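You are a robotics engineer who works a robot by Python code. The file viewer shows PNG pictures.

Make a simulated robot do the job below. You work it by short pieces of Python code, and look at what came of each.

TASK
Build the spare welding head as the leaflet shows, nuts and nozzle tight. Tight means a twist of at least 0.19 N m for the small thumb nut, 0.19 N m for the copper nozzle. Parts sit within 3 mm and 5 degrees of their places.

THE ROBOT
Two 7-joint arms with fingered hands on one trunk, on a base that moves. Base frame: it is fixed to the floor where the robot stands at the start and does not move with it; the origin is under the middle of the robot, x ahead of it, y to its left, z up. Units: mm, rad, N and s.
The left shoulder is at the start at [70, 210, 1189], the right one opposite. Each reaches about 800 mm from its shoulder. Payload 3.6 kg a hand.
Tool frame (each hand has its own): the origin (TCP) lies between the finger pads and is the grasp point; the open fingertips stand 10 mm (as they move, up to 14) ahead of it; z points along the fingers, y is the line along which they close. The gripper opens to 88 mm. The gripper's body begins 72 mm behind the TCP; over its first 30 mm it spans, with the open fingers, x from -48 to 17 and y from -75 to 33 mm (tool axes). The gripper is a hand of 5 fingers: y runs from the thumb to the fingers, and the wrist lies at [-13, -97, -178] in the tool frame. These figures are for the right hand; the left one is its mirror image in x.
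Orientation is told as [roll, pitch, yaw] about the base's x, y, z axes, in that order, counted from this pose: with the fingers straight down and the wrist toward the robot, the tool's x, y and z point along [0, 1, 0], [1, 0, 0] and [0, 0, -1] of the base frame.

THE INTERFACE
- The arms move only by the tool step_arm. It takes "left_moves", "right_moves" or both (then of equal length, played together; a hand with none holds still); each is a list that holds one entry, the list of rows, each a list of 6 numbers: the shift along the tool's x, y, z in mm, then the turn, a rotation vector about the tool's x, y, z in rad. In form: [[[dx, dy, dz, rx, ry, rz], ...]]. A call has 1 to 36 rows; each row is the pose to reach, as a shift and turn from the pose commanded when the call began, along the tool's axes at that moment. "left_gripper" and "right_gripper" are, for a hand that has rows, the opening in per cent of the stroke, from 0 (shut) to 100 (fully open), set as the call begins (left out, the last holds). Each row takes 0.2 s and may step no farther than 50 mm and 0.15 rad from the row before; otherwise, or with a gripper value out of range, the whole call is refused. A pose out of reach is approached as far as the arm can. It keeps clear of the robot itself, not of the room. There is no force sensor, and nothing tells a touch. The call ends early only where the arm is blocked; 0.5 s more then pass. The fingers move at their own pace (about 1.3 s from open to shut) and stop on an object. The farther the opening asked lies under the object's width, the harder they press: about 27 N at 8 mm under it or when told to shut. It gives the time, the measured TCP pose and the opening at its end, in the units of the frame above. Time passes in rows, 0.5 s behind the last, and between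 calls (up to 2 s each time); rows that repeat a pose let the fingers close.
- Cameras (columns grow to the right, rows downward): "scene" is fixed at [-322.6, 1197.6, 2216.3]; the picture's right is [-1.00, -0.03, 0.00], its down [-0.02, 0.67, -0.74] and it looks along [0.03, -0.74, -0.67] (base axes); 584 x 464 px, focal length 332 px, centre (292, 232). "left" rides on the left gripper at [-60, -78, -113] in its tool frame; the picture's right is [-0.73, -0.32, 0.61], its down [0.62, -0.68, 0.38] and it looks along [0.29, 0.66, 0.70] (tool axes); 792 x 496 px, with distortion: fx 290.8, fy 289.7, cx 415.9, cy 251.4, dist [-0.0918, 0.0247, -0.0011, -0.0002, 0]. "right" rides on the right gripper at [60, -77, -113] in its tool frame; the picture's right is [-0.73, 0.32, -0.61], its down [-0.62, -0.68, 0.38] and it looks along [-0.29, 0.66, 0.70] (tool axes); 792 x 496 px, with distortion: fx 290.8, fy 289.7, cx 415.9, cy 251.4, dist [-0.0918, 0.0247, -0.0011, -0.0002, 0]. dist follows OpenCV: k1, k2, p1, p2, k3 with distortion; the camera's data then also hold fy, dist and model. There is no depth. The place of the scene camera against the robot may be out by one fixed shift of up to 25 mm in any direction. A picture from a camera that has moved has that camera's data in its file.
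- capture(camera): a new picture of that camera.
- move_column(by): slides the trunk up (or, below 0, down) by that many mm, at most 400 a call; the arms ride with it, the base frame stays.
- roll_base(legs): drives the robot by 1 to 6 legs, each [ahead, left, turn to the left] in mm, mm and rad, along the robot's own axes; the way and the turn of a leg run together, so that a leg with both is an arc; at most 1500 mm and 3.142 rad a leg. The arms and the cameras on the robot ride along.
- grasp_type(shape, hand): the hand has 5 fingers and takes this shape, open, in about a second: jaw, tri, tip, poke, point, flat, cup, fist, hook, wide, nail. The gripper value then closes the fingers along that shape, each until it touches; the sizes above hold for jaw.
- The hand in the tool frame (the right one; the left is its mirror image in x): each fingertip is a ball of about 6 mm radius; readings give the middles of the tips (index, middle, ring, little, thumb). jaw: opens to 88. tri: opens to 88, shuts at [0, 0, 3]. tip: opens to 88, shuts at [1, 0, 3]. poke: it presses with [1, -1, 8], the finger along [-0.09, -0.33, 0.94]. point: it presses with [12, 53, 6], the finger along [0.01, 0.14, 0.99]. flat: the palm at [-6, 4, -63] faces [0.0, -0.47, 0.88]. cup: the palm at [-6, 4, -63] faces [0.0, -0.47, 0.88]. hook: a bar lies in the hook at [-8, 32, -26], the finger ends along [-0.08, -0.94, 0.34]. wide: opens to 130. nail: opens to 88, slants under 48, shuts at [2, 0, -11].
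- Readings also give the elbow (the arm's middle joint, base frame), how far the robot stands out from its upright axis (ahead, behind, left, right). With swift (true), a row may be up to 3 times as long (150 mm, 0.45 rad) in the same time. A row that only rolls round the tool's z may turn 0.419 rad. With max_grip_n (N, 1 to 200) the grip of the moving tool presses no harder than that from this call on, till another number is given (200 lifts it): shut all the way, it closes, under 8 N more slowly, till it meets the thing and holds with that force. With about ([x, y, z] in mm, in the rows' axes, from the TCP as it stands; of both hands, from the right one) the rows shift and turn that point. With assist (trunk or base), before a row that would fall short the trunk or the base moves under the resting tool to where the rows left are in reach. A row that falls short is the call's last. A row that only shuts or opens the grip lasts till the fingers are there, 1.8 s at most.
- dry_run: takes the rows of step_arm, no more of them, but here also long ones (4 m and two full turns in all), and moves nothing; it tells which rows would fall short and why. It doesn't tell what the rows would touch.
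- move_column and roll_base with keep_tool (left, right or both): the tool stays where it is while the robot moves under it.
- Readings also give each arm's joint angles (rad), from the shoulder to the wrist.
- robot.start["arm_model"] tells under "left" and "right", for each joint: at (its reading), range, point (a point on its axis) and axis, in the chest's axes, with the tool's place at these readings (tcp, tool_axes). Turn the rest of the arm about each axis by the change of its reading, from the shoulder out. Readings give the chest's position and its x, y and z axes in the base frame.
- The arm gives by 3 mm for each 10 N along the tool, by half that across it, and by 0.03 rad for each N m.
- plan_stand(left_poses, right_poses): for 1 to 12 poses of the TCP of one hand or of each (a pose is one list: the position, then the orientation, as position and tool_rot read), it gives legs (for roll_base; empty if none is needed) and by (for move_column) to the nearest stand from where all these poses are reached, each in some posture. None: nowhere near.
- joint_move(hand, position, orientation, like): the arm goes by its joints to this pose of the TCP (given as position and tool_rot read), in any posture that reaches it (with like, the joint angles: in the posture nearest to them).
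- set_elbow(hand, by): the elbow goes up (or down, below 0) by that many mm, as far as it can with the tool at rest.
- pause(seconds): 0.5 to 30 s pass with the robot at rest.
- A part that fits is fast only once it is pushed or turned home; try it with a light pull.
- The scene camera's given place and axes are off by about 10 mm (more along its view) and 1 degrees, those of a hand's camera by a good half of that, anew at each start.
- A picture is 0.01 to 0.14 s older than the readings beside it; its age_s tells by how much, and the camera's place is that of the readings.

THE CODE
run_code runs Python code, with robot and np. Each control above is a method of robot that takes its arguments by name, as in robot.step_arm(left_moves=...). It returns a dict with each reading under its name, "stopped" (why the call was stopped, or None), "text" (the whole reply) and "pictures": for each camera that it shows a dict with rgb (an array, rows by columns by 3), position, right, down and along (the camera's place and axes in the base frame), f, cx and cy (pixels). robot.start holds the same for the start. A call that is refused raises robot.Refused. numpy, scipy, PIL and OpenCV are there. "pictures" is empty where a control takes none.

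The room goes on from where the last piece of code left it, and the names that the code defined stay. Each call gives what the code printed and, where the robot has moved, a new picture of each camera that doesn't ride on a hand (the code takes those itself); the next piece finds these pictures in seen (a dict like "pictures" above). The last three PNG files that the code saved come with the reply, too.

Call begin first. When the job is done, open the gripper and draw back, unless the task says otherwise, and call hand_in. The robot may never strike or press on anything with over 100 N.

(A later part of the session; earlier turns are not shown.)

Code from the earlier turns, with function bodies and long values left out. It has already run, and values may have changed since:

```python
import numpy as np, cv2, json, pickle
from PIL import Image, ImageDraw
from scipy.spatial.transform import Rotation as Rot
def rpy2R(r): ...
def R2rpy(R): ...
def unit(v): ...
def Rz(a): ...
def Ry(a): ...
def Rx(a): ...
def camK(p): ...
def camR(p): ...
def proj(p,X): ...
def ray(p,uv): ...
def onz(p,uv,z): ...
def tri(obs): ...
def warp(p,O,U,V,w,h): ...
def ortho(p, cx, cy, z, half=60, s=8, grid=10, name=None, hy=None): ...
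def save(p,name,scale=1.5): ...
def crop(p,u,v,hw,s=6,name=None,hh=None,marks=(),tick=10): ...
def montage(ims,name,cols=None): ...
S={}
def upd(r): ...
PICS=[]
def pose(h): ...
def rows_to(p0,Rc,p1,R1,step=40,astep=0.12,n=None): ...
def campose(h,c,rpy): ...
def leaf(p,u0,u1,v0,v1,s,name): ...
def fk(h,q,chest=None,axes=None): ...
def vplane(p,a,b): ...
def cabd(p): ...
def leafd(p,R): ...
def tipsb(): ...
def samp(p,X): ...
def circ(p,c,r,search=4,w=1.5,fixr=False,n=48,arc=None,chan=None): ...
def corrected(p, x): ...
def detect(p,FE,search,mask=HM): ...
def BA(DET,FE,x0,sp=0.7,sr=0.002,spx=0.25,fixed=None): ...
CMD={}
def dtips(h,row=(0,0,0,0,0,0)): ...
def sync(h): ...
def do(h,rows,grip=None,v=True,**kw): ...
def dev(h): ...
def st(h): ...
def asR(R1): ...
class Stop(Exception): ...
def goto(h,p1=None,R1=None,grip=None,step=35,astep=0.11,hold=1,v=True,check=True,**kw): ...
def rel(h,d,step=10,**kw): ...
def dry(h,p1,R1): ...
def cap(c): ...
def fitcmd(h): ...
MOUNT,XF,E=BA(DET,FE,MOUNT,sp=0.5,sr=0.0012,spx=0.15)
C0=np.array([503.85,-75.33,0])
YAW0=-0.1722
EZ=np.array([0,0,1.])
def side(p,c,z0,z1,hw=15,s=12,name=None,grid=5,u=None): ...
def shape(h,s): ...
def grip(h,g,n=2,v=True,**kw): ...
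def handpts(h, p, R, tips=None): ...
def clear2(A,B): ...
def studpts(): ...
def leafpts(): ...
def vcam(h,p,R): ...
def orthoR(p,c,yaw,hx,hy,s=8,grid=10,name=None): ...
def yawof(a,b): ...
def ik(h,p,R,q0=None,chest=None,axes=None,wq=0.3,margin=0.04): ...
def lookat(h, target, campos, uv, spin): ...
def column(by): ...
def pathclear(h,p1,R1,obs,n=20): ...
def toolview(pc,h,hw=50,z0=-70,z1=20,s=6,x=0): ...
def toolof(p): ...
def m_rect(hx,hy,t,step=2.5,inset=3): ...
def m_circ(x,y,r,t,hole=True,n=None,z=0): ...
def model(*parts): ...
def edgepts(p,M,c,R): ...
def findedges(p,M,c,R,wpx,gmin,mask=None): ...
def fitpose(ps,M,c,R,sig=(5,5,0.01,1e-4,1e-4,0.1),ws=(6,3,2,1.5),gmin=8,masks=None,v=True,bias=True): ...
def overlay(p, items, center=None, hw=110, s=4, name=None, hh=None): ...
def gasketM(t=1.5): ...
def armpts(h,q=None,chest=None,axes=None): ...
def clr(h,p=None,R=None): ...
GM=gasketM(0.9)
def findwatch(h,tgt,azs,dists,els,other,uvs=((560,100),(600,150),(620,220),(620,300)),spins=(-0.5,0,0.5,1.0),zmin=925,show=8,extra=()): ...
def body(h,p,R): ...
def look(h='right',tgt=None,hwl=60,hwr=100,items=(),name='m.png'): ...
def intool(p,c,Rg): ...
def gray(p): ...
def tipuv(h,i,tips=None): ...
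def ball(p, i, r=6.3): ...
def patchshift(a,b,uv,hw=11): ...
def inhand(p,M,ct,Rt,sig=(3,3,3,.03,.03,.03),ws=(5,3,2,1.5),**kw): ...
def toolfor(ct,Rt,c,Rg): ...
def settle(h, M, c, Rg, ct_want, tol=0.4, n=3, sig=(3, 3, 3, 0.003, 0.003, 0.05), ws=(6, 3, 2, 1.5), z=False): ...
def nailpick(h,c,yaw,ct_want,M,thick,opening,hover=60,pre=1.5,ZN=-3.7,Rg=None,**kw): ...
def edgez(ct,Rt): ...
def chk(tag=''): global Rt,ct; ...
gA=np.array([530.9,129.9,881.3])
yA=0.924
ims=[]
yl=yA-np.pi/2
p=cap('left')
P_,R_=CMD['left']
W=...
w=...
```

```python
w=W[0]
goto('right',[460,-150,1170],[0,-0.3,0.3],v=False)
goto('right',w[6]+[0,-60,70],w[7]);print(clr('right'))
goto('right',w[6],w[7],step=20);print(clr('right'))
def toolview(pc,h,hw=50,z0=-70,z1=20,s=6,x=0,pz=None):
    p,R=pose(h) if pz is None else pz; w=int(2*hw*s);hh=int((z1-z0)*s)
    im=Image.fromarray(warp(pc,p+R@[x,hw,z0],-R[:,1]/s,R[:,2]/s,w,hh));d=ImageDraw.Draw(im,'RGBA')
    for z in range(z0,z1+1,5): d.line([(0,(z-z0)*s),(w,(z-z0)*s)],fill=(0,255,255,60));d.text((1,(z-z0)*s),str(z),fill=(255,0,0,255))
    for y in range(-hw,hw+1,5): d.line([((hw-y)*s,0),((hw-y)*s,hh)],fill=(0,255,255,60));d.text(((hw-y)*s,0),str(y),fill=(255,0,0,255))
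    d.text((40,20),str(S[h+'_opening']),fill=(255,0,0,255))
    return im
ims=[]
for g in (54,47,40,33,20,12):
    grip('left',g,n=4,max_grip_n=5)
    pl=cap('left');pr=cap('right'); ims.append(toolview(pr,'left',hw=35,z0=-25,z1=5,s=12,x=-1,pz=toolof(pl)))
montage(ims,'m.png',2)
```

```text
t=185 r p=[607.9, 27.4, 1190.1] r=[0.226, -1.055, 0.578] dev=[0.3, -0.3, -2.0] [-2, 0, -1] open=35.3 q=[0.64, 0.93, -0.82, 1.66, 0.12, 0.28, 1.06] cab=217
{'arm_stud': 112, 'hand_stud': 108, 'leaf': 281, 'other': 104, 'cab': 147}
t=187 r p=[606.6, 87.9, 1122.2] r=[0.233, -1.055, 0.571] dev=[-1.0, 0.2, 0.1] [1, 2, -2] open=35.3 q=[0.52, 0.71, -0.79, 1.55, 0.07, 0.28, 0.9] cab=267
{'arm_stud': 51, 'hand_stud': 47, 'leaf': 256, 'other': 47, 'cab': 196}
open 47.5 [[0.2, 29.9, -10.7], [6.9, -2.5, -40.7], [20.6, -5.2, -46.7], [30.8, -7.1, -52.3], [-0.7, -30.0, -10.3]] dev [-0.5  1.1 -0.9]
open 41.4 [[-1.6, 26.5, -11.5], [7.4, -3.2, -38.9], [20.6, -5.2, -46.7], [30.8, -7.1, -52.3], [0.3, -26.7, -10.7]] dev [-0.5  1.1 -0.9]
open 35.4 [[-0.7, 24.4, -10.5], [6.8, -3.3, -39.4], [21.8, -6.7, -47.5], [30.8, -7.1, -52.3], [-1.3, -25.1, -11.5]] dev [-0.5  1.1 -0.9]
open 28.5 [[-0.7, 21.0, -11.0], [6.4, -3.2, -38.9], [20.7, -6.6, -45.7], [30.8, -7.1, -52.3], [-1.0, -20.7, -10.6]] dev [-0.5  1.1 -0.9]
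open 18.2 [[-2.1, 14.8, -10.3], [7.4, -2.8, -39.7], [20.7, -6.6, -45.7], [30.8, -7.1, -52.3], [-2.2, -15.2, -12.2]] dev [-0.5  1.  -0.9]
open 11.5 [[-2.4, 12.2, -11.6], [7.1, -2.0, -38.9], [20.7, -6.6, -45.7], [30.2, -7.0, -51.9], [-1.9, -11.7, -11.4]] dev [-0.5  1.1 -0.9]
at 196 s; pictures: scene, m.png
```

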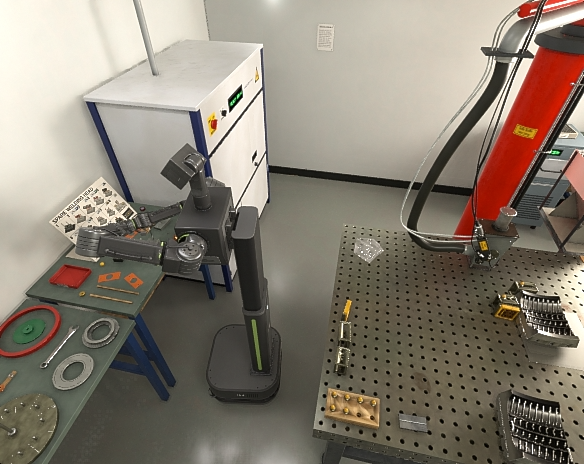

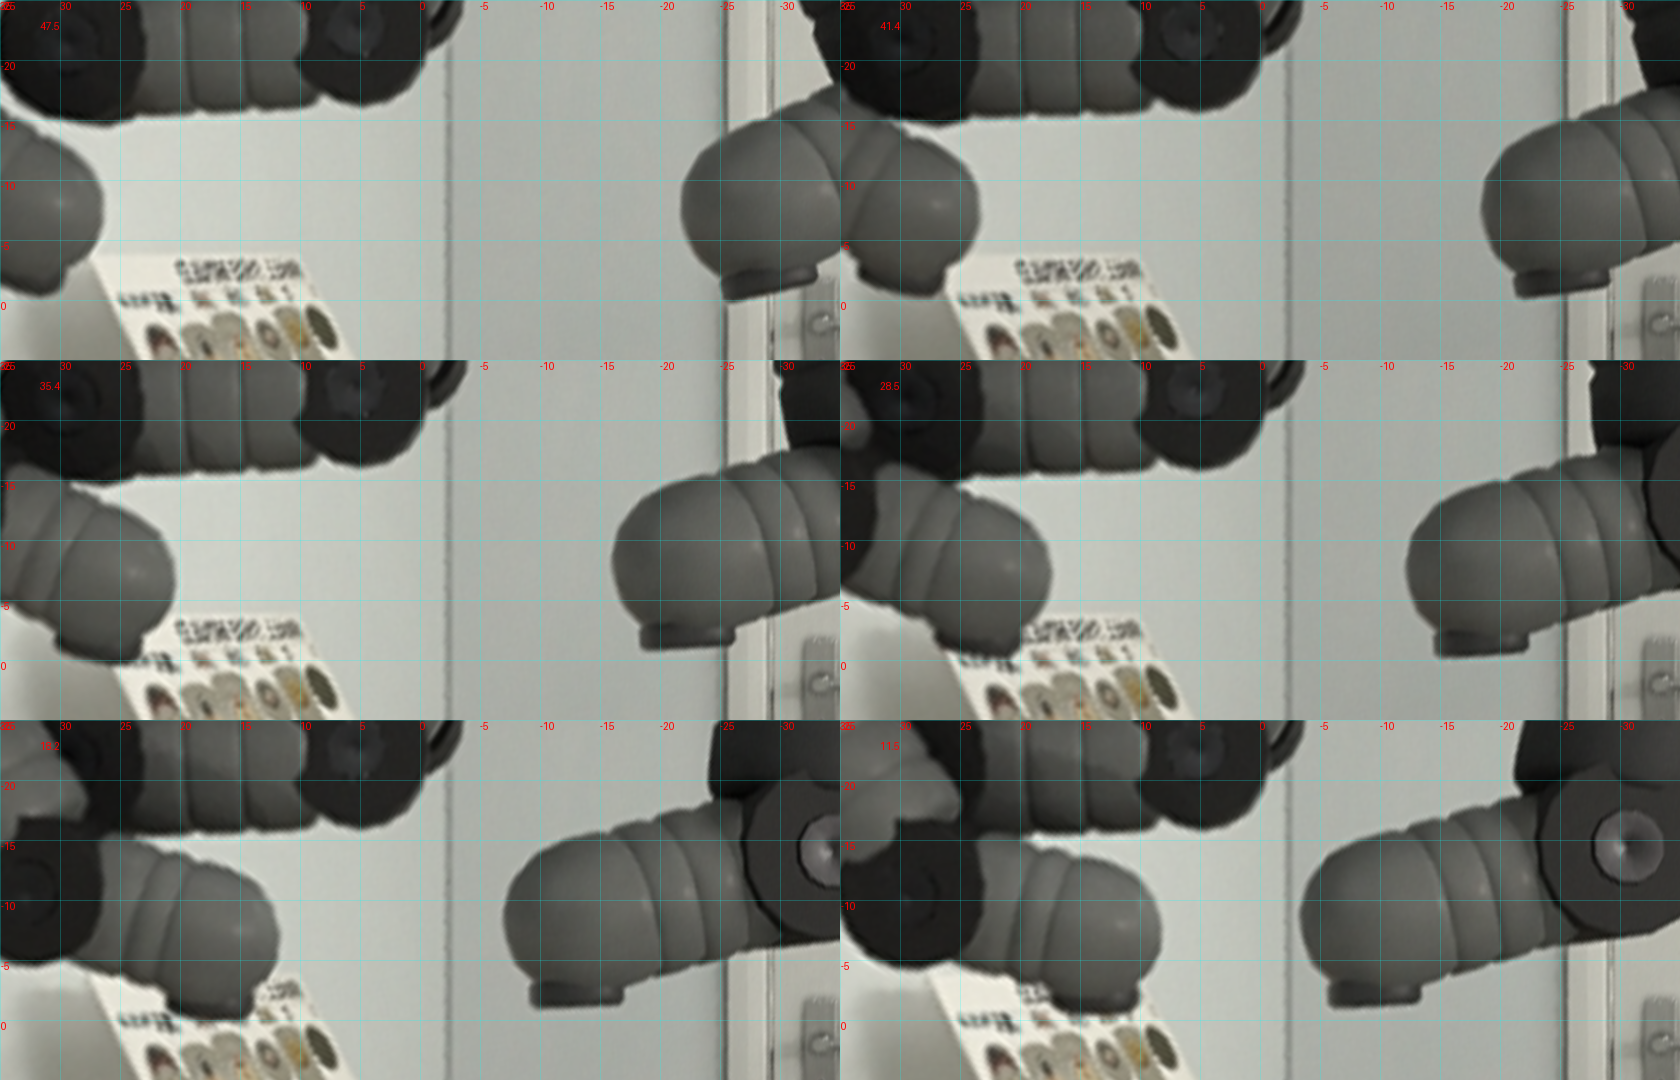

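```python
for h,p in (('left',pl),('right',pr)):
    t,R=toolof(p); print(h,'cam-derived - meas',t-pose(h)[0],Rot.from_matrix(R@pose(h)[1].T).as_rotvec()*1e3,' - cmd',t-CMD[h][0], 'fk-meas',fk(h,S[h+'_joint angles'])[0]-pose(h)[0])
for h in ('left','right'):
    ps=[p for p in PICS if p['cam']==h and 'cmd' in p and p['cmd'] is not None]
    last=None
    for p in ps:
        q=corrected(p,MOUNT[h]); t,R=toolof(q)
        if last is not None and np.linalg.norm(last-p['cmd'][0])<15: continue
        last=p['cmd'][0]
        print(h,p['id'],p['cmd'][0],'cam-meas(tool)',R.T@(t-p['tcp']),'cam-cmd',t-p['cmd'][0])
save(pr,'right.png')
```

```text
left cam-derived - meas [-0.15  1.16  1.61] [1.84 1.58 2.3 ]  - cmd [-0.65  2.26  0.71] fk-meas [-1.39  0.82  2.09]
right cam-derived - meas [ 0.5  -2.09 -2.29] [-1.43 -0.38 -1.13]  - cmd [-0.6  -2.29 -2.03] fk-meas [-0.1   0.1   2.44]
left 27 [ 480.  250. 1130.] cam-meas(tool) [0.19 1.37 1.53] cam-cmd [-0.03 -2.51 -0.83]
left 28 [ 520.  150. 1100.] cam-meas(tool) [ 0.12 -1.29 -0.31] cam-cmd [-1.75  0.37  2.24]
left 29 [ 540.  130. 1110.] cam-meas(tool) [-1.48 -0.69  1.25] cam-cmd [-0.07 -0.6   0.13]
left 30 [ 560.  100. 1110.] cam-meas(tool) [1.37 0.05 0.28] cam-cmd [1.73 0.22 0.82]
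left 31 [ 450.   60. 1120.] cam-meas(tool) [-0.1  -0.53 -0.27] cam-cmd [1.76 0.3  1.07]
left 32 [ 480.   60. 1130.] cam-meas(tool) [1.01 0.89 0.64] cam-cmd [ 1.32 -0.94 -1.28]
left 33 [ 500.  150. 1080.] cam-meas(tool) [1.24 0.62 0.66] cam-cmd [ 0.7  -1.85 -1.33]
left 34 [ 520.  200. 1130.] cam-meas(tool) [-0.18 -0.71 -0.89] cam-cmd [1.23 1.77 1.32]
left 46 [ 565.07  -50.98 1111.08] cam-meas(tool) [-0.58  0.61 -0.06] cam-cmd [-0.12 -2.05  0.73]
left 54 [477.01 274.   958.46] cam-meas(tool) [ 0.87  0.35 -2.07] cam-cmd [-0.07 -0.07  0.21]
left 89 [ 599.31  151.06 1018.46] cam-meas(tool) [ 0.65 -0.2  -0.24] cam-cmd [ 0.09  1.73 -1.05]
left 95 [ 505.  170. 1000.] cam-meas(tool) [ 0.36  0.18 -0.34] cam-cmd [-1.04 -0.52  0.03]
left 96 [ 530.  150. 1110.] cam-meas(tool) [ 0.95 -0.69 -1.6 ] cam-cmd [-0.66  2.26  0.71]
right 21 [ 500. -200. 1130.] cam-meas(tool) [ 1.26 -0.82 -0.05] cam-cmd [-0.64  1.66 -1.87]
right 22 [ 560. -220. 1110.] cam-meas(tool) [ 0.32 -0.68 -1.65] cam-cmd [ 0.2  -0.56  0.17]
right 23 [ 560. -170. 1110.] cam-meas(tool) [-0.91  0.6  -0.51] cam-cmd [-0.64  0.03  0.02]
right 24 [ 480. -150. 1110.] cam-meas(tool) [ 0.06 -1.3   1.11] cam-cmd [-0.03  1.16 -0.85]
right 25 [ 450. -200. 1100.] cam-meas(tool) [-0.25 -0.49  0.  ] cam-cmd [-0.09 -0.24  0.12]
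right 26 [ 470.  -60. 1110.] cam-meas(tool) [ 0.32  0.55 -0.23] cam-cmd [-0.23 -0.17 -0.24]
right 35 [ 470.  -60. 1090.] cam-meas(tool) [ 0.71  0.48 -1.08] cam-cmd [0.39 2.81 2.28]
right 52 [515.8 122.1 945.3] cam-meas(tool) [ 1.29 -0.41  0.57] cam-cmd [-0.8   1.47 -1.07]
right 53 [515.8 122.1 881.3] cam-meas(tool) [ 1.6  -2.09  0.18] cam-cmd [ 0.01 -0.67 -0.68]
right 65 [ 505.92  -61.74 1055.14] cam-meas(tool) [ 2.47 -0.18  0.53] cam-cmd [-0.    1.81 -0.17]
right 67 [519.25 125.41 882.7 ] cam-meas(tool) [ 0.24 -1.07 -0.23] cam-cmd [-0.27 -0.63 -0.47]
right 82 [502.42 126.61 880.96] cam-meas(tool) [-0.57 -2.58  1.23] cam-cmd [-0.97 -1.42 -0.61]
right 83 [518.42 126.61 880.96] cam-meas(tool) [ 0.85 -1.84 -0.04] cam-cmd [-1.19  0.41 -0.23]
right 86 [518.42 142.61 880.96] cam-meas(tool) [-1.22 -1.48  0.51] cam-cmd [ 0.09 -1.82  0.62]
right 88 [518.42 142.61 915.96] cam-meas(tool) [-0.28 -2.54 -0.12] cam-cmd [-0.09 -2.03 -0.34]
right 97 [ 607.6    87.7  1122.14] cam-meas(tool) [-2.08 -2.26 -0.01] cam-cmd [-0.6  -2.29 -2.03]
at 196 s; pictures: right.png
```

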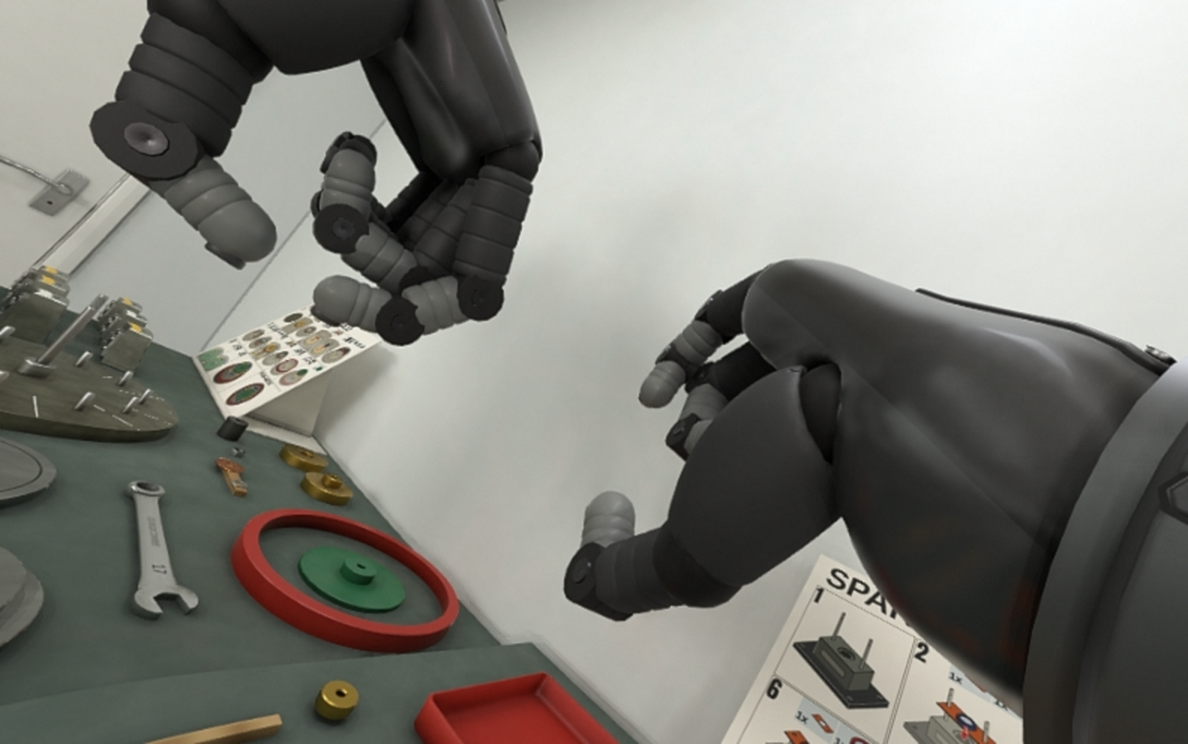

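```python
goto('right',W[0][6]+[0,-60,70],step=25,v=False)
goto('right',[460,-150,1170],[0,-0.3,0.3],v=False)
goto('right',[450,-230,1110],[0,0,0.2])
def nailpick(h,c,yaw,ct_want,M,thick,opening,hover=60,pre=1.5,ZN=-3.9,Rg=None,tilt=0,**kw):
    R=rpy2R([0,0,yaw])@Rx(tilt); Rg=Rz(yaw) if Rg is None else Rg
    pk=np.array(c)-rpy2R([0,0,yaw])@np.r_[ct_want,0]; pk[2]=c[2]-thick+ZN
    goto(h,pk+EZ*hover,R,grip=opening/0.88,step=25,v=False,max_grip_n=5)
    goto(h,pk+EZ*6,step=12,hold=2,v=False)
    p,ct,Rt=settle(h,M,c,Rg,np.r_[ct_want,0],**kw)
    z0=ct[2]-(Rt[:2,2]@(-ct[:2]))/Rt[2,2]
    gap=z0+thick-ZN; print('gap',gap)
    assert 2<gap<10
    rel(h,[0,0,-gap-pre],step=2.5,hold=2)
    return p,ct,Rt
def inhand(p,M,ct,Rt,sig=(3,3,3,.03,.03,.03),ws=(5,3,2,1.5),v=True,**kw):
    t,R=toolof(p); c,Rg,info=fitpose(p,M,t+R@ct,R@Rt,sig=sig,ws=ws,v=False,**kw)
    ct,Rt=intool(p,c,Rg); n=-Rt[:,2]; z0=ct[2]+(n[:2]@ct[:2])/n[2]
    if v: print(f"t={S['t']} open={S[p['cam']+'_opening']} in tool",ct,'z0 %.2f'%z0,'slope dz/dx %.4f dz/dy %.4f'%(-n[0]/n[2],-n[1]/n[2]),'yaw %.4f'%np.arctan2(Rt[0,0],Rt[1,0]),info)
    return ct,Rt,c,Rg
gA=np.array([530.4,130.3,881.3])
p,ct,Rt=nailpick('left',gA,yA-np.pi/2,[-1,34.6],GM,0.9,35,pre=-1,Rg=Rz(yA),tilt=-0.012)
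for k in range(4):
    p=cap('left'); ct,Rt,c,Rg=inhand(p,GM,np.r_[ct[:2],-4.5],Rt)
    if k<3: rel('left',[0,0,-1],step=2,hold=1,v=False)
overlay(p,[(GM,c,Rg)],hw=130,s=4,name='m.png')
```

```text
t=201 r p=[450.0, -228.6, 1110.6] r=[0.004, 0.002, 0.199] dev=[0.0, 1.4, 0.6] [4, 3, -1] open=35.3 q=[1.17, 1.64, -1.43, 1.96, 1.38, -0.68, 0.19] cab=122
 settle [-0.25 34.41  1.85] [ 0.01  0.01 -1.57] {'n': 144, 'inl': 132, 'med': 0.06, 'bias': -0.08}
 settle [-0.68 34.96  1.92] [ 0.01  0.01 -1.57] {'n': 148, 'inl': 134, 'med': 0.08, 'bias': -0.08}
 settle [-1.57 34.51  2.31] [ 0.01  0.01 -1.57] {'n': 155, 'inl': 134, 'med': 0.07, 'bias': -0.08}
gap 6.788343195088478
t=206 l p=[504.7, 151.2, 875.2] r=[-0.002, -0.014, -0.649] dev=[0.5, -1.5, -1.5] [-3, 0, -2] open=35.4 q=[1.17, 0.19, -2.08, 1.31, 0.44, -0.55, 1.32]
t=206.5 open=35.4 in tool [-1.68 33.21 -4.87] z0 -5.35 slope dz/dx 0.0000 dz/dy 0.0145 yaw 1.5711 {'n': 133, 'inl': 120, 'med': 0.09, 'bias': -0.12}
t=207.1 open=35.4 in tool [-1.93 33.47 -4.78] z0 -5.18 slope dz/dx 0.0013 dz/dy 0.0118 yaw 1.5701 {'n': 139, 'inl': 121, 'med': 0.09, 'bias': -0.13}
t=208.4 open=35.0 in tool [-1.8  34.12 -5.56] z0 -6.01 slope dz/dx -0.0029 dz/dy 0.0129 yaw 1.5697 {'n': 135, 'inl': 122, 'med': 0.07, 'bias': -0.09}
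t=208.9 open=34.9 in tool [-1.94 33.88 -5.73] z0 -6.27 slope dz/dx -0.0058 dz/dy 0.0156 yaw 1.5702 {'n': 135, 'inl': 121, 'med': 0.07, 'bias': -0.13}
at 209 s; pictures: scene, m.png
```

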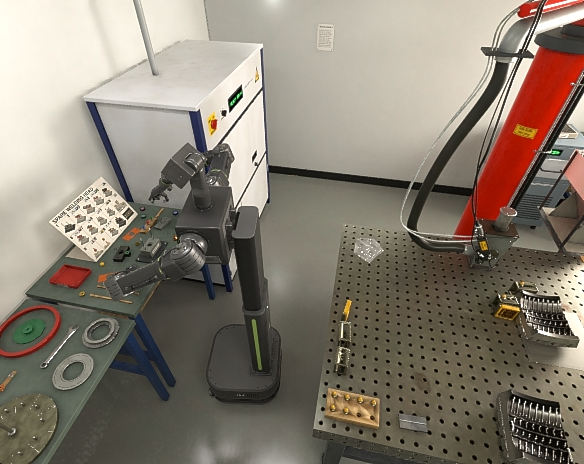

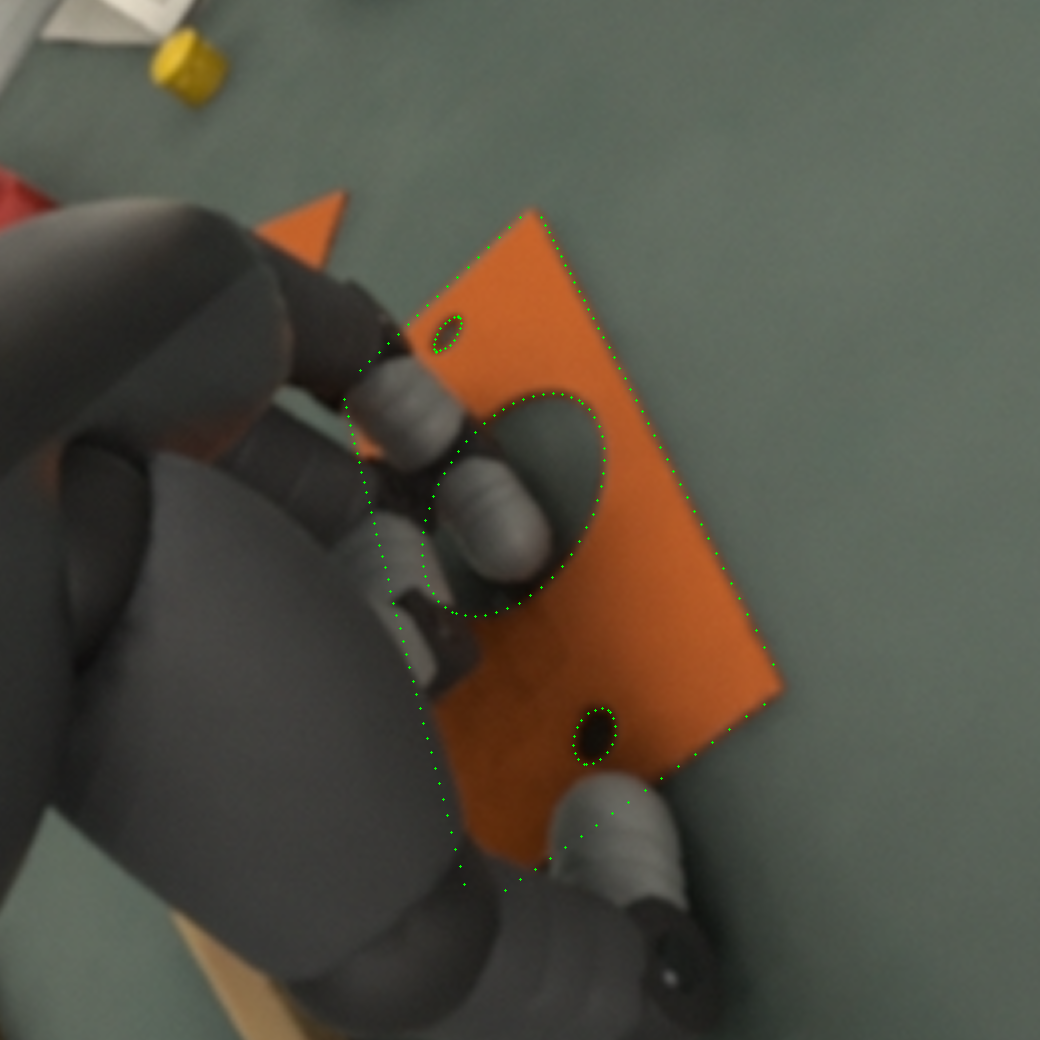

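```python
grip('left',0,n=4,max_grip_n=5)
def chk(h,M,tag='',omin=15):
    global ct,Rt,c,Rg
    p=cap(h)
    if S[h+'_opening']<omin: print(tag,'LOST',S['t']); return False
    print(tag,end=' ');ct,Rt,c,Rg=inhand(p,M,ct,Rt); return True
chk('left',GM)
for d,stp in [([0,0,6],4),([0,0,4],2),([0,0,-4],2),([-16,0,0],4),([16,0,0],8),([0,0,8],8),([0,0,-8],8),([0,-16,0],8),([0,16,0],16),([0,-30,0],15),([0,30,0],15)]:
    rel('left',d,step=stp,hold=0,v=False)
    if not chk('left',GM,str(d)): break
overlay(PICS[-1],[(GM,c,Rg)],hw=130,s=4,name='m.png')
```

```text
open 29.4 [[-2.5, 20.3, -10.9], [7.5, -2.2, -43.0], [20.3, -5.4, -50.2], [30.0, -7.5, -54.4], [-1.2, -21.0, -12.4]] dev [ 2.2 -0.3 -0.5]
 t=210.0 open=29.4 in tool [-2.26 35.04 -5.63] z0 -6.14 slope dz/dx -0.0014 dz/dy 0.0145 yaw 1.5687 {'n': 130, 'inl': 118, 'med': 0.06, 'bias': -0.1}
[0, 0, 6] t=210.9 open=28.3 in tool [-2.12 34.89 -4.77] z0 -5.69 slope dz/dx -0.0217 dz/dy 0.0250 yaw 1.5730 {'n': 139, 'inl': 121, 'med': 0.1, 'bias': -0.01}
[0, 0, 4] t=211.8 open=28.2 in tool [-2.24 34.6  -4.95] z0 -6.02 slope dz/dx -0.0160 dz/dy 0.0299 yaw 1.5747 {'n': 139, 'inl': 125, 'med': 0.12, 'bias': 0.06}
[0, 0, -4] t=212.6 open=28.2 in tool [-2.13 34.81 -4.85] z0 -5.91 slope dz/dx -0.0218 dz/dy 0.0290 yaw 1.5748 {'n': 133, 'inl': 115, 'med': 0.09, 'bias': 0.01}
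[-16, 0, 0] t=213.9 open=28.1 in tool [-1.93 35.05 -4.64] z0 -5.13 slope dz/dx 0.0121 dz/dy 0.0147 yaw 1.5791 {'n': 144, 'inl': 119, 'med': 0.12, 'bias': 0.08}
[16, 0, 0] t=214.9 open=28.1 in tool [-1.84 35.21 -4.45] z0 -4.79 slope dz/dx 0.0221 dz/dy 0.0108 yaw 1.5805 {'n': 145, 'inl': 112, 'med': 0.14, 'bias': 0.11}
[0, 0, 8] t=215.6 open=28.1 in tool [-2.09 34.46 -5.13] z0 -5.66 slope dz/dx 0.0260 dz/dy 0.0168 yaw 1.5836 {'n': 142, 'inl': 118, 'med': 0.11, 'bias': 0.09}
[0, 0, -8] t=216.4 open=28.0 in tool [-1.89 34.92 -4.73] z0 -5.13 slope dz/dx 0.0255 dz/dy 0.0130 yaw 1.5828 {'n': 143, 'inl': 113, 'med': 0.11, 'bias': 0.06}
[0, -16, 0] t=217.2 open=28.0 in tool [-2.   34.59 -5.04] z0 -5.48 slope dz/dx 0.0289 dz/dy 0.0145 yaw 1.5842 {'n': 146, 'inl': 115, 'med': 0.13, 'bias': 0.02}
[0, 16, 0] t=217.8 open=28.0 in tool [-1.84 34.94 -4.71] z0 -5.10 slope dz/dx 0.0283 dz/dy 0.0127 yaw 1.5838 {'n': 135, 'inl': 107, 'med': 0.12, 'bias': 0.07}
[0, -30, 0] t=218.7 open=28.0 in tool [-1.99 34.43 -5.2 ] z0 -5.71 slope dz/dx 0.0295 dz/dy 0.0165 yaw 1.5862 {'n': 139, 'inl': 113, 'med': 0.12, 'bias': 0.04}
[0, 30, 0] t=219.6 open=28.0 in tool [-1.75 35.01 -4.54] z0 -4.95 slope dz/dx 0.0293 dz/dy 0.0131 yaw 1.5852 {'n': 142, 'inl': 116, 'med': 0.13, 'bias': 0.06}
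at 220 s; pictures: scene, m.png
```

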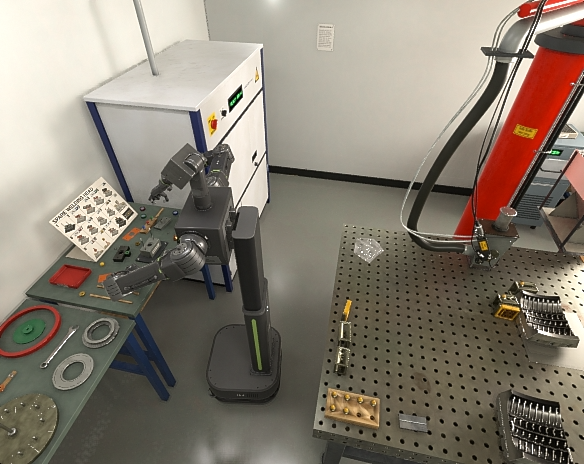

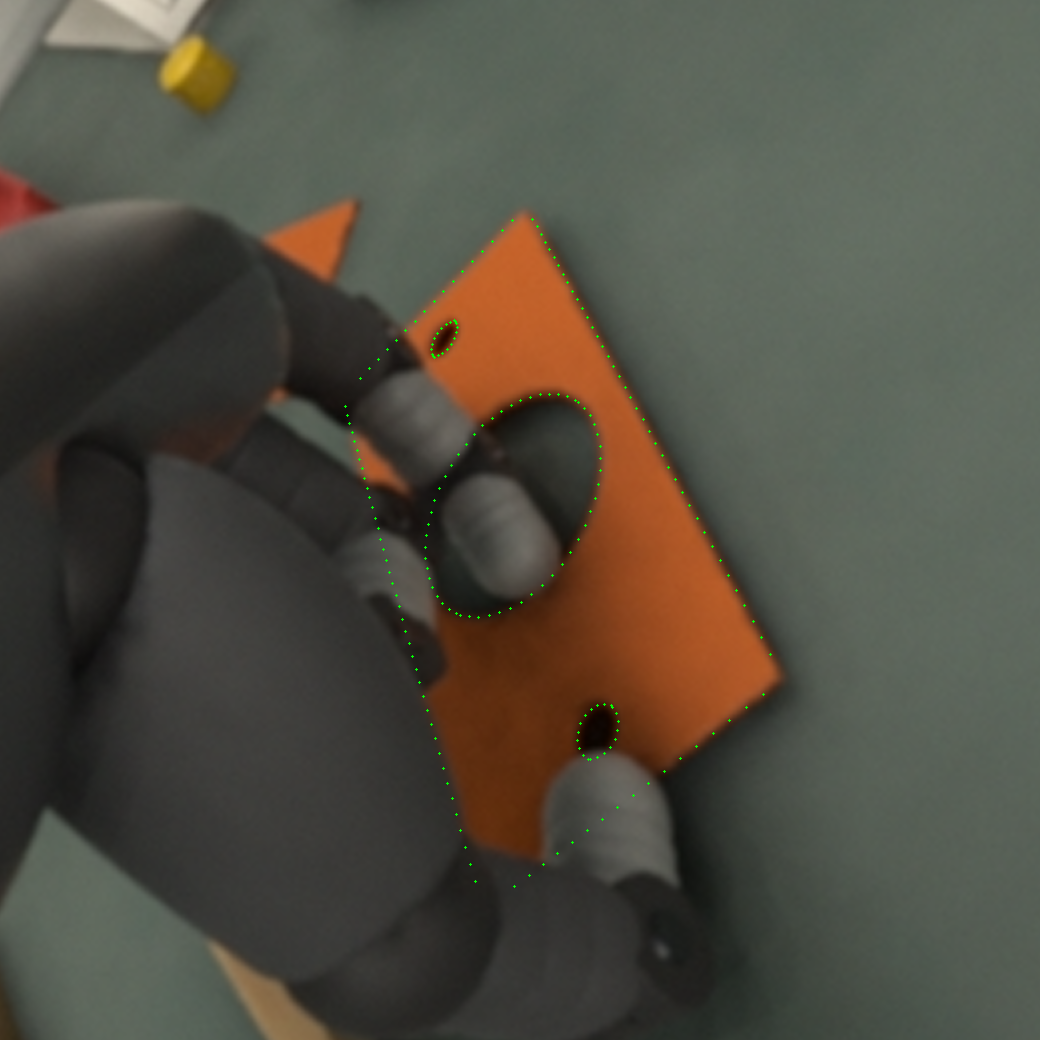

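```python
rel('left',[0,0,18],step=6,hold=0,v=False);chk('left',GM)
pT,RT=toolfor(ct,Rt,C0+EZ*1045,Rz(YAW0));print(pT,R2rpy(RT),clr('left',pT,RT))
pL,_=toolfor(ct,Rt,C0+EZ*985,Rz(YAW0));print(clr('left',pL,RT))
Rt_=CMD['left'][1]
goto('left',CMD['left'][0]+[10,-10,0],rpy2R([0,0,YAW0-np.pi/2])@Rx(-0.012),astep=0.05,v=False);ok=chk('left',GM)
print(st('left'),clr('left'))
W=findwatch('right',C0+EZ*1026,[-2.0,-2.4,-2.8],[170,210],[0.25,0.5],[body('left',pT,RT),body('left',pL,RT),body('left',pT+EZ*50,RT)],uvs=((280,120),(240,170),(210,230)),spins=(-0.8,-0.4,0,0.4),show=12,zmin=945)
```

```text
t=220.7 open=28.0 in tool [-2.08 33.91 -5.4 ] z0 -6.13 slope dz/dx 0.0331 dz/dy 0.0237 yaw 1.5909 {'n': 143, 'inl': 129, 'med': 0.13, 'bias': 0.04}
[ 512.52  -42.61 1038.87] [ 0.03 -0.02 -1.76] {'arm_stud': 105, 'hand_stud': 19, 'leaf': 269, 'other': 136, 'cab': 424, 'ik': 7.9, 'q': [1.26, -0.36, -1.57, 0.53, 1.9, -0.94, -1.1]}
{'arm_stud': 59, 'hand_stud': 0, 'leaf': 240, 'other': 162, 'cab': 424, 'ik': 19.7, 'q': [1.14, -0.36, -1.57, 0.48, 1.86, -0.84, -1.19]}
 t=225.6 open=27.4 in tool [-2.48 33.52 -6.02] z0 -5.33 slope dz/dx -0.0203 dz/dy -0.0221 yaw 1.5828 {'n': 141, 'inl': 125, 'med': 0.12, 'bias': 0.08}
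t=226 l p=[513.6, 144.2, 897.1] r=[-0.004, -0.008, -1.74] dev=[-0.6, 1.5, -0.6] [5, 3, 3] open=27.4 q=[1.32, -0.06, -2.44, 0.77, -0.09, 0.67, 1.4] {'arm_stud': 186, 'hand_stud': 131, 'leaf': 249, 'other': 361, 'cab': 607}
0 96 (-2.0, 210, 0.5, (240, 170), 0) [ 542.42 -205.22 1039.55] [ 0.21 -0.37  0.61] [ 0.77  1.18 -1.08  1.17  2.56 -0.79 -1.33]
1 96 (-2.8, 210, 0.25, (210, 230), -0.4) [ 452.96 -191.57 1065.48] [ 0.07 -0.9   0.03] [ 0.94  1.51 -1.91  1.96  1.8   0.98 -0.43]
2 96 (-2.0, 210, 0.25, (210, 230), -0.4) [ 551.78 -192.82 1065.48] [ 0.07 -0.9   0.83] [ 1.    1.08 -1.67  0.89  0.45  1.2   0.94]
3 94 (-2.0, 210, 0.5, (210, 230), 0) [ 548.81 -197.44 1052.99] [ 0.35 -0.51  0.49] [ 0.46  1.06 -0.58  1.13  2.46 -0.89 -1.24]
4 94 (-2.0, 210, 0.25, (240, 170), 0) [ 542.35 -205.38 1013.88] [ 0.35 -0.58  0.55] [ 1.19  1.04 -2.05  0.88  0.5   1.05  1.2 ]
5 94 (-2.8, 210, 0.5, (210, 230), 0) [ 447.58 -192.66 1052.99] [ 0.35 -0.51 -0.31] [ 0.9   1.6  -1.71  2.08  2.35  0.65 -0.56]
6 93 (-2.0, 210, 0.25, (240, 170), -0.4) [ 552.94 -199.99 1050.34] [-0.1  -0.73  0.93] [ 1.13  1.13 -1.83  1.    0.41  1.03  0.85]
7 93 (-2.0, 210, 0.25, (210, 230), 0) [ 547.23 -200.9  1029.31] [ 0.55 -0.7   0.38] [ 1.02  1.03 -1.81  0.8   0.52  1.15  1.27]
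8 92 (-2.0, 210, 0.25, (280, 120), -0.4) [ 552.41 -207.18 1036.48] [-0.22 -0.56  1.  ] [ 1.3   1.16 -2.03  1.1   0.36  0.86  0.78]
9 92 (-2.8, 210, 0.5, (210, 230), 0.4) [ 427.08 -183.76 1023.08] [ 0.62 -0.25 -0.6 ] [ 0.86  1.57 -1.75  2.08  2.49  0.66 -0.3 ]
10 91 (-2.8, 210, 0.25, (210, 230), 0) [ 444.   -193.93 1029.31] [ 0.55 -0.7  -0.42] [ 0.7   1.47 -1.72  1.91  1.9   0.95 -0.12]
11 91 (-2.4, 210, 0.25, (210, 230), -0.4) [ 502.24 -202.21 1065.48] [ 0.07 -0.9   0.43] [ 0.84  1.41 -1.63  1.53  1.02  0.81  0.35]
at 226 s; pictures: scene
```

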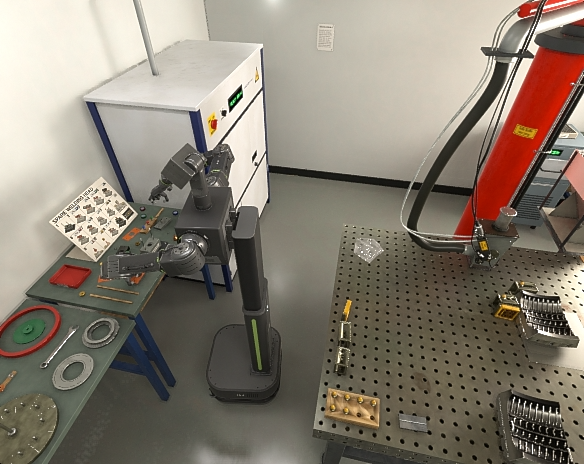

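```python
ps=seen['scene']
for uv in [(165,398),(173,383),(212,297),(228,285),(215,362),(280,398),(208,372)]: print(uv,onz(ps,uv,0))
crop(ps,190,350,90,s=5,name='s.png')
overlay(PICS[-1],[(GM,c,Rg)],hw=130,s=4,name='m.png')
ch=np.array(S['chest position'])
for d in ([100,0,0],[100,0,-80],[60,0,-100],[0,0,-130]):
    print(d,[ (lambda q:(np.round(q[0],2).tolist(),round(q[1],1)))(ik('left',p_,RT,chest=ch+d)) for p_ in (pT,pL)])
```

```text
(165, 398) [521.4  355.99   0.  ]
(173, 383) [498.85 259.63   0.  ]
(212, 297) [ 389.94 -444.17    0.  ]
(228, 285) [ 281.12 -572.81    0.  ]
(215, 362) [250.67 105.99   0.  ]
(280, 398) [-215.65  330.47    0.  ]
(208, 372) [283.56 177.93   0.  ]
[100, 0, 0] [([1.65, -0.3, -2.23, 1.18, -0.6, 0.41, 2.24], 0.0), ([1.46, -0.33, -2.24, 1.03, -0.68, 0.42, 2.17], 0.0)]
[100, 0, -80] [([1.92, -0.31, -2.24, 1.29, -0.28, 0.44, 2.14], 0.0), ([1.73, -0.32, -2.26, 1.22, -0.46, 0.4, 2.17], 0.0)]
[60, 0, -100] [([1.88, -0.31, -2.23, 1.1, -0.26, 0.6, 2.07], 0.0), ([1.67, -0.29, -2.16, 1.04, -0.55, 0.59, 2.16], 0.0)]
[0, 0, -130] [([1.71, -0.36, -2.04, 0.66, -0.5, 0.94, 2.07], 0.0), ([1.49, -0.36, -1.82, 0.58, -0.86, 0.96, 2.08], 0.0)]
at 226 s; pictures: s.png, m.png
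```

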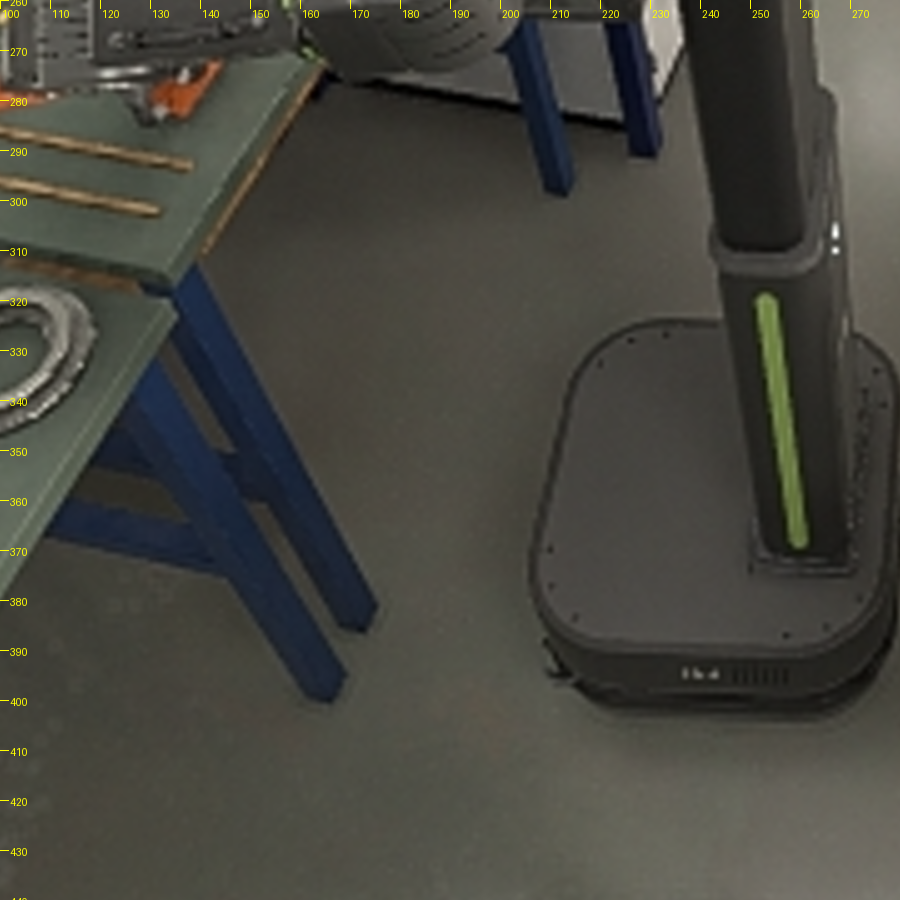

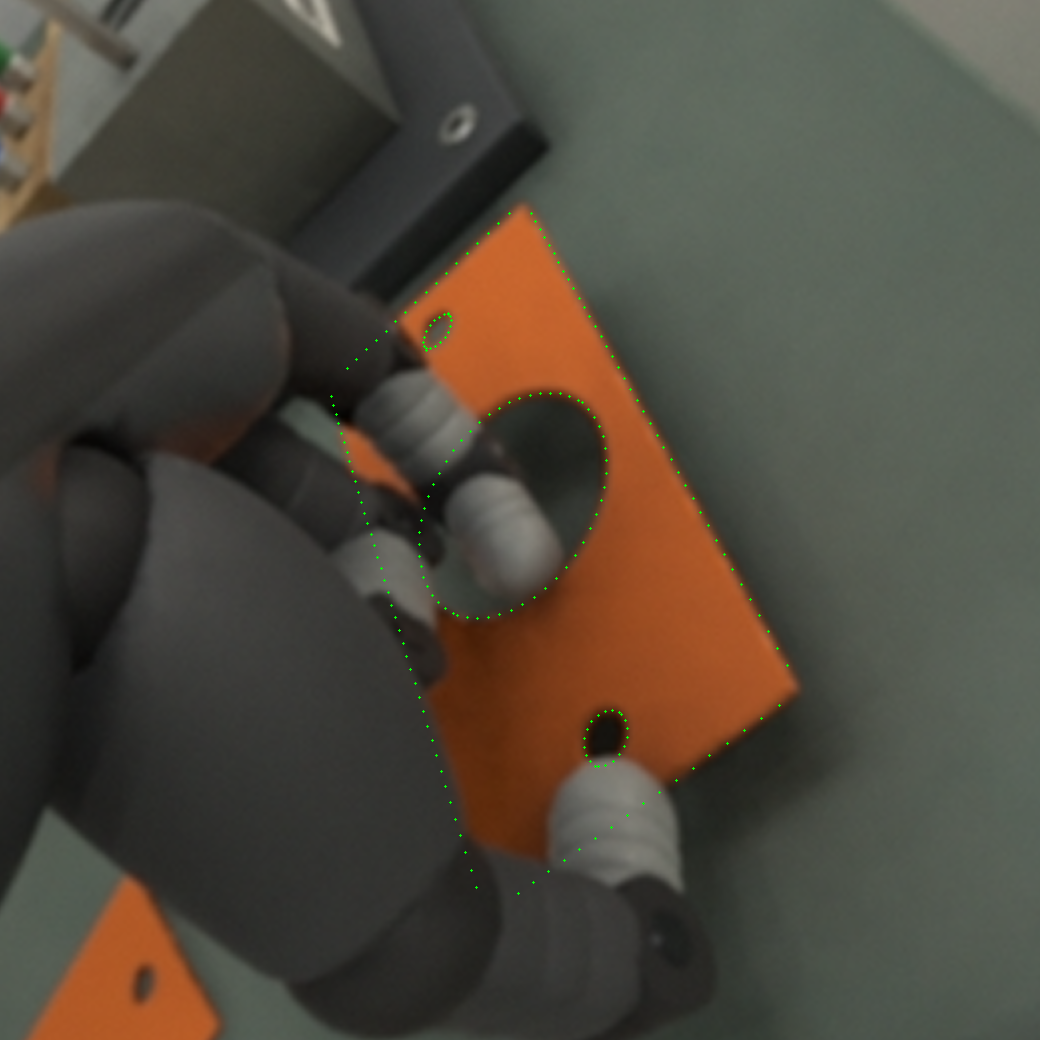

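```python
def roll(legs,**kw):
    r=upd(robot.roll_base(legs=legs,**kw)); print('base',S['robot x, y, heading'],r['stopped'])
    for h in ('left','right'): CMD[h]=fitcmd(h)
    return r
roll([[100,0,0]],keep_tool='left')
print(st('left'),st('right'),sep='\n')
ok=chk('left',GM)
pT,RT=toolfor(ct,Rt,C0+EZ*1045,Rz(YAW0));print(pT,R2rpy(RT),clr('left',pT,RT))
print(dry('left',CMD['left'][0]+[0,0,150],RT)[:200])
W=findwatch('right',C0+EZ*1026,[-2.0,-2.4,-2.8],[160,190],[0.25,0.5],[body('left',pT,RT),body('left',pL,RT),body('left',pT+EZ*50,RT)],uvs=((280,120),(240,170),(210,230)),spins=(-0.8,-0.4,0,0.4),show=12,zmin=945)
```

```text
base [98.3, 197.5, 0.003] None
left cmd-meas [ 1.2  -1.07 -0.34] [ 0.89  1.83 -2.8 ] rms 0.4430118340961858
right cmd-meas [ 1.14 -0.01  0.6 ] [ 0.36 -2.59 -2.17] rms 0.42194152016098335
t=228 l p=[513.2, 144.0, 897.5] r=[-0.004, -0.008, -1.738] dev=[-1.2, 1.1, 0.3] [-1, -2, 3] open=27.6 q=[1.45, 0.06, -2.47, 1.38, -0.1, 0.24, 1.42]
t=228 r p=[548.4, -229.1, 1109.9] r=[0.002, 0.001, 0.197] dev=[-1.1, 0.0, -0.6] [0, 3, 2] open=35.3 q=[1.18, 1.64, -1.44, 1.96, 1.38, -0.68, 0.2] cab=138
 t=228.4 open=27.6 in tool [-1.53 34.47 -4.65] z0 -5.57 slope dz/dx -0.0603 dz/dy 0.0240 yaw 1.6017 {'n': 136, 'inl': 121, 'med': 0.11, 'bias': 0.08}
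[ 512.    -41.94 1039.45] [-0.06 -0.02 -1.77] {'arm_stud': 104, 'hand_stud': 18, 'leaf': 267, 'other': 134, 'cab': 424, 'ik': 0.0, 'q': [1.63, -0.33, -2.25, 1.08, -0.39, 0.53, 2.09]}
every row is in reach
left fingertips at the last pose, as now bent (base frame): [[509.0, 124.0, 1058.0], [524.0, 145.0, 1095.0], [539.0, 144.0, 1099.0], [549.0, 143.0, 1103.0], [517.0, 164.0, 1058.0
0 85 (-2.0, 190, 0.5, (240, 170), 0) [ 549.72 -189.26 1029.96] [ 0.21 -0.37  0.61] [ 0.1   1.42 -0.63  1.58  2.74 -0.6  -1.48]
1 84 (-2.0, 190, 0.25, (240, 170), 0) [ 550.41 -187.76 1008.93] [ 0.35 -0.58  0.55] [ 1.06  1.35 -1.91  1.36  0.44  0.88  1.02]
2 81 (-2.0, 190, 0.5, (280, 120), 0) [ 542.37 -196.75 1018.39] [ 0.1  -0.22  0.72] [ 0.76  1.48 -1.32  1.61  2.58 -0.55 -1.39]
3 80 (-2.0, 190, 0.5, (210, 230), 0) [ 556.12 -181.48 1043.4 ] [ 0.35 -0.51  0.49] [ 1.15  1.46 -1.86  1.54  0.27  0.67  1.22]
4 80 (-2.8, 190, 0.5, (210, 230), -0.4) [ 481.24 -181.51 1076.17] [-0.03 -0.66  0.09] [ 1.12  1.79 -2.07  2.26  1.96  0.72 -0.73]
5 80 (-2.0, 190, 0.25, (280, 120), 0) [ 544.38 -192.37  995.28] [ 0.21 -0.45  0.69] [ 1.2   1.37 -2.02  1.41  0.25  0.75  1.06]
6 80 (-2.0, 190, 0.5, (240, 170), 0.4) [ 523.87 -194.18 1002.07] [ 0.49 -0.15  0.35] [ 0.38  1.44 -1.    1.54  2.74 -0.6  -1.13]
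7 80 (-2.4, 190, 0.25, (240, 170), -0.4) [ 514.81 -196.18 1045.39] [-0.1  -0.73  0.53] [ 0.87  1.62 -1.82  1.83  1.14  0.73  0.01]
8 79 (-2.8, 190, 0.5, (210, 230), 0) [ 464.12 -186.78 1043.4 ] [ 0.35 -0.51 -0.31] [ 0.88  1.73 -1.94  2.23  2.08  0.8  -0.41]
9 79 (-2.8, 190, 0.5, (240, 170), -0.4) [ 473.56 -188.53 1062.98] [-0.16 -0.49  0.16] [ 1.69  1.95 -2.45  2.31 -0.64 -0.46  1.69]
10 79 (-2.0, 190, 0.25, (210, 230), 0) [ 555.29 -183.28 1024.36] [ 0.55 -0.7   0.38] [ 0.95  1.32 -1.84  1.3   0.6   1.02  1.02]
11 79 (-2.8, 190, 0.25, (210, 230), -0.4) [ 471.22 -185.08 1060.54] [ 0.07 -0.9   0.03] [ 0.78  1.62 -1.97  2.09  1.66  1.16 -0.44]
at 228 s; pictures: scene
```

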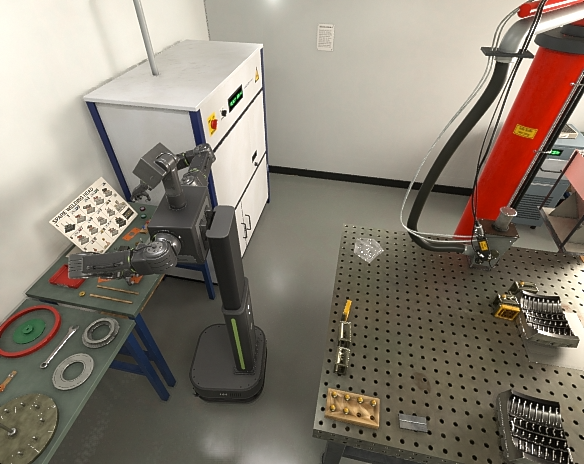

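```python
w=W[0]; WR=(w[6],w[7])
goto('right',w[6]+[0,-10,0],w[7]);print(clr('right'))
ok=chk('left',GM)
if ok:
    rel('left',[0,0,150],step=10,hold=0,v=False); ok=chk('left',GM)
if ok:
    pT,RT=toolfor(ct,Rt,C0+EZ*1040,Rz(YAW0))
    goto('left',pT,RT,step=12,astep=0.04); ok=chk('left',GM)
pl=PICS[-1];pr=cap('right');save(pl,'left.png');save(pr,'right.png')
```

```text
t=232 r p=[550.6, -199.7, 1030.1] r=[0.204, -0.363, 0.617] dev=[0.9, -0.4, 0.1] [-3, 2, 2] open=35.3 q=[0.12, 1.43, -0.64, 1.55, 2.75, -0.63, -1.5] cab=146
{'arm_stud': 148, 'hand_stud': 94, 'leaf': 204, 'other': 297, 'cab': 78}
 LOST 231.8
at 232 s; pictures: scene, left.png, right.png
```

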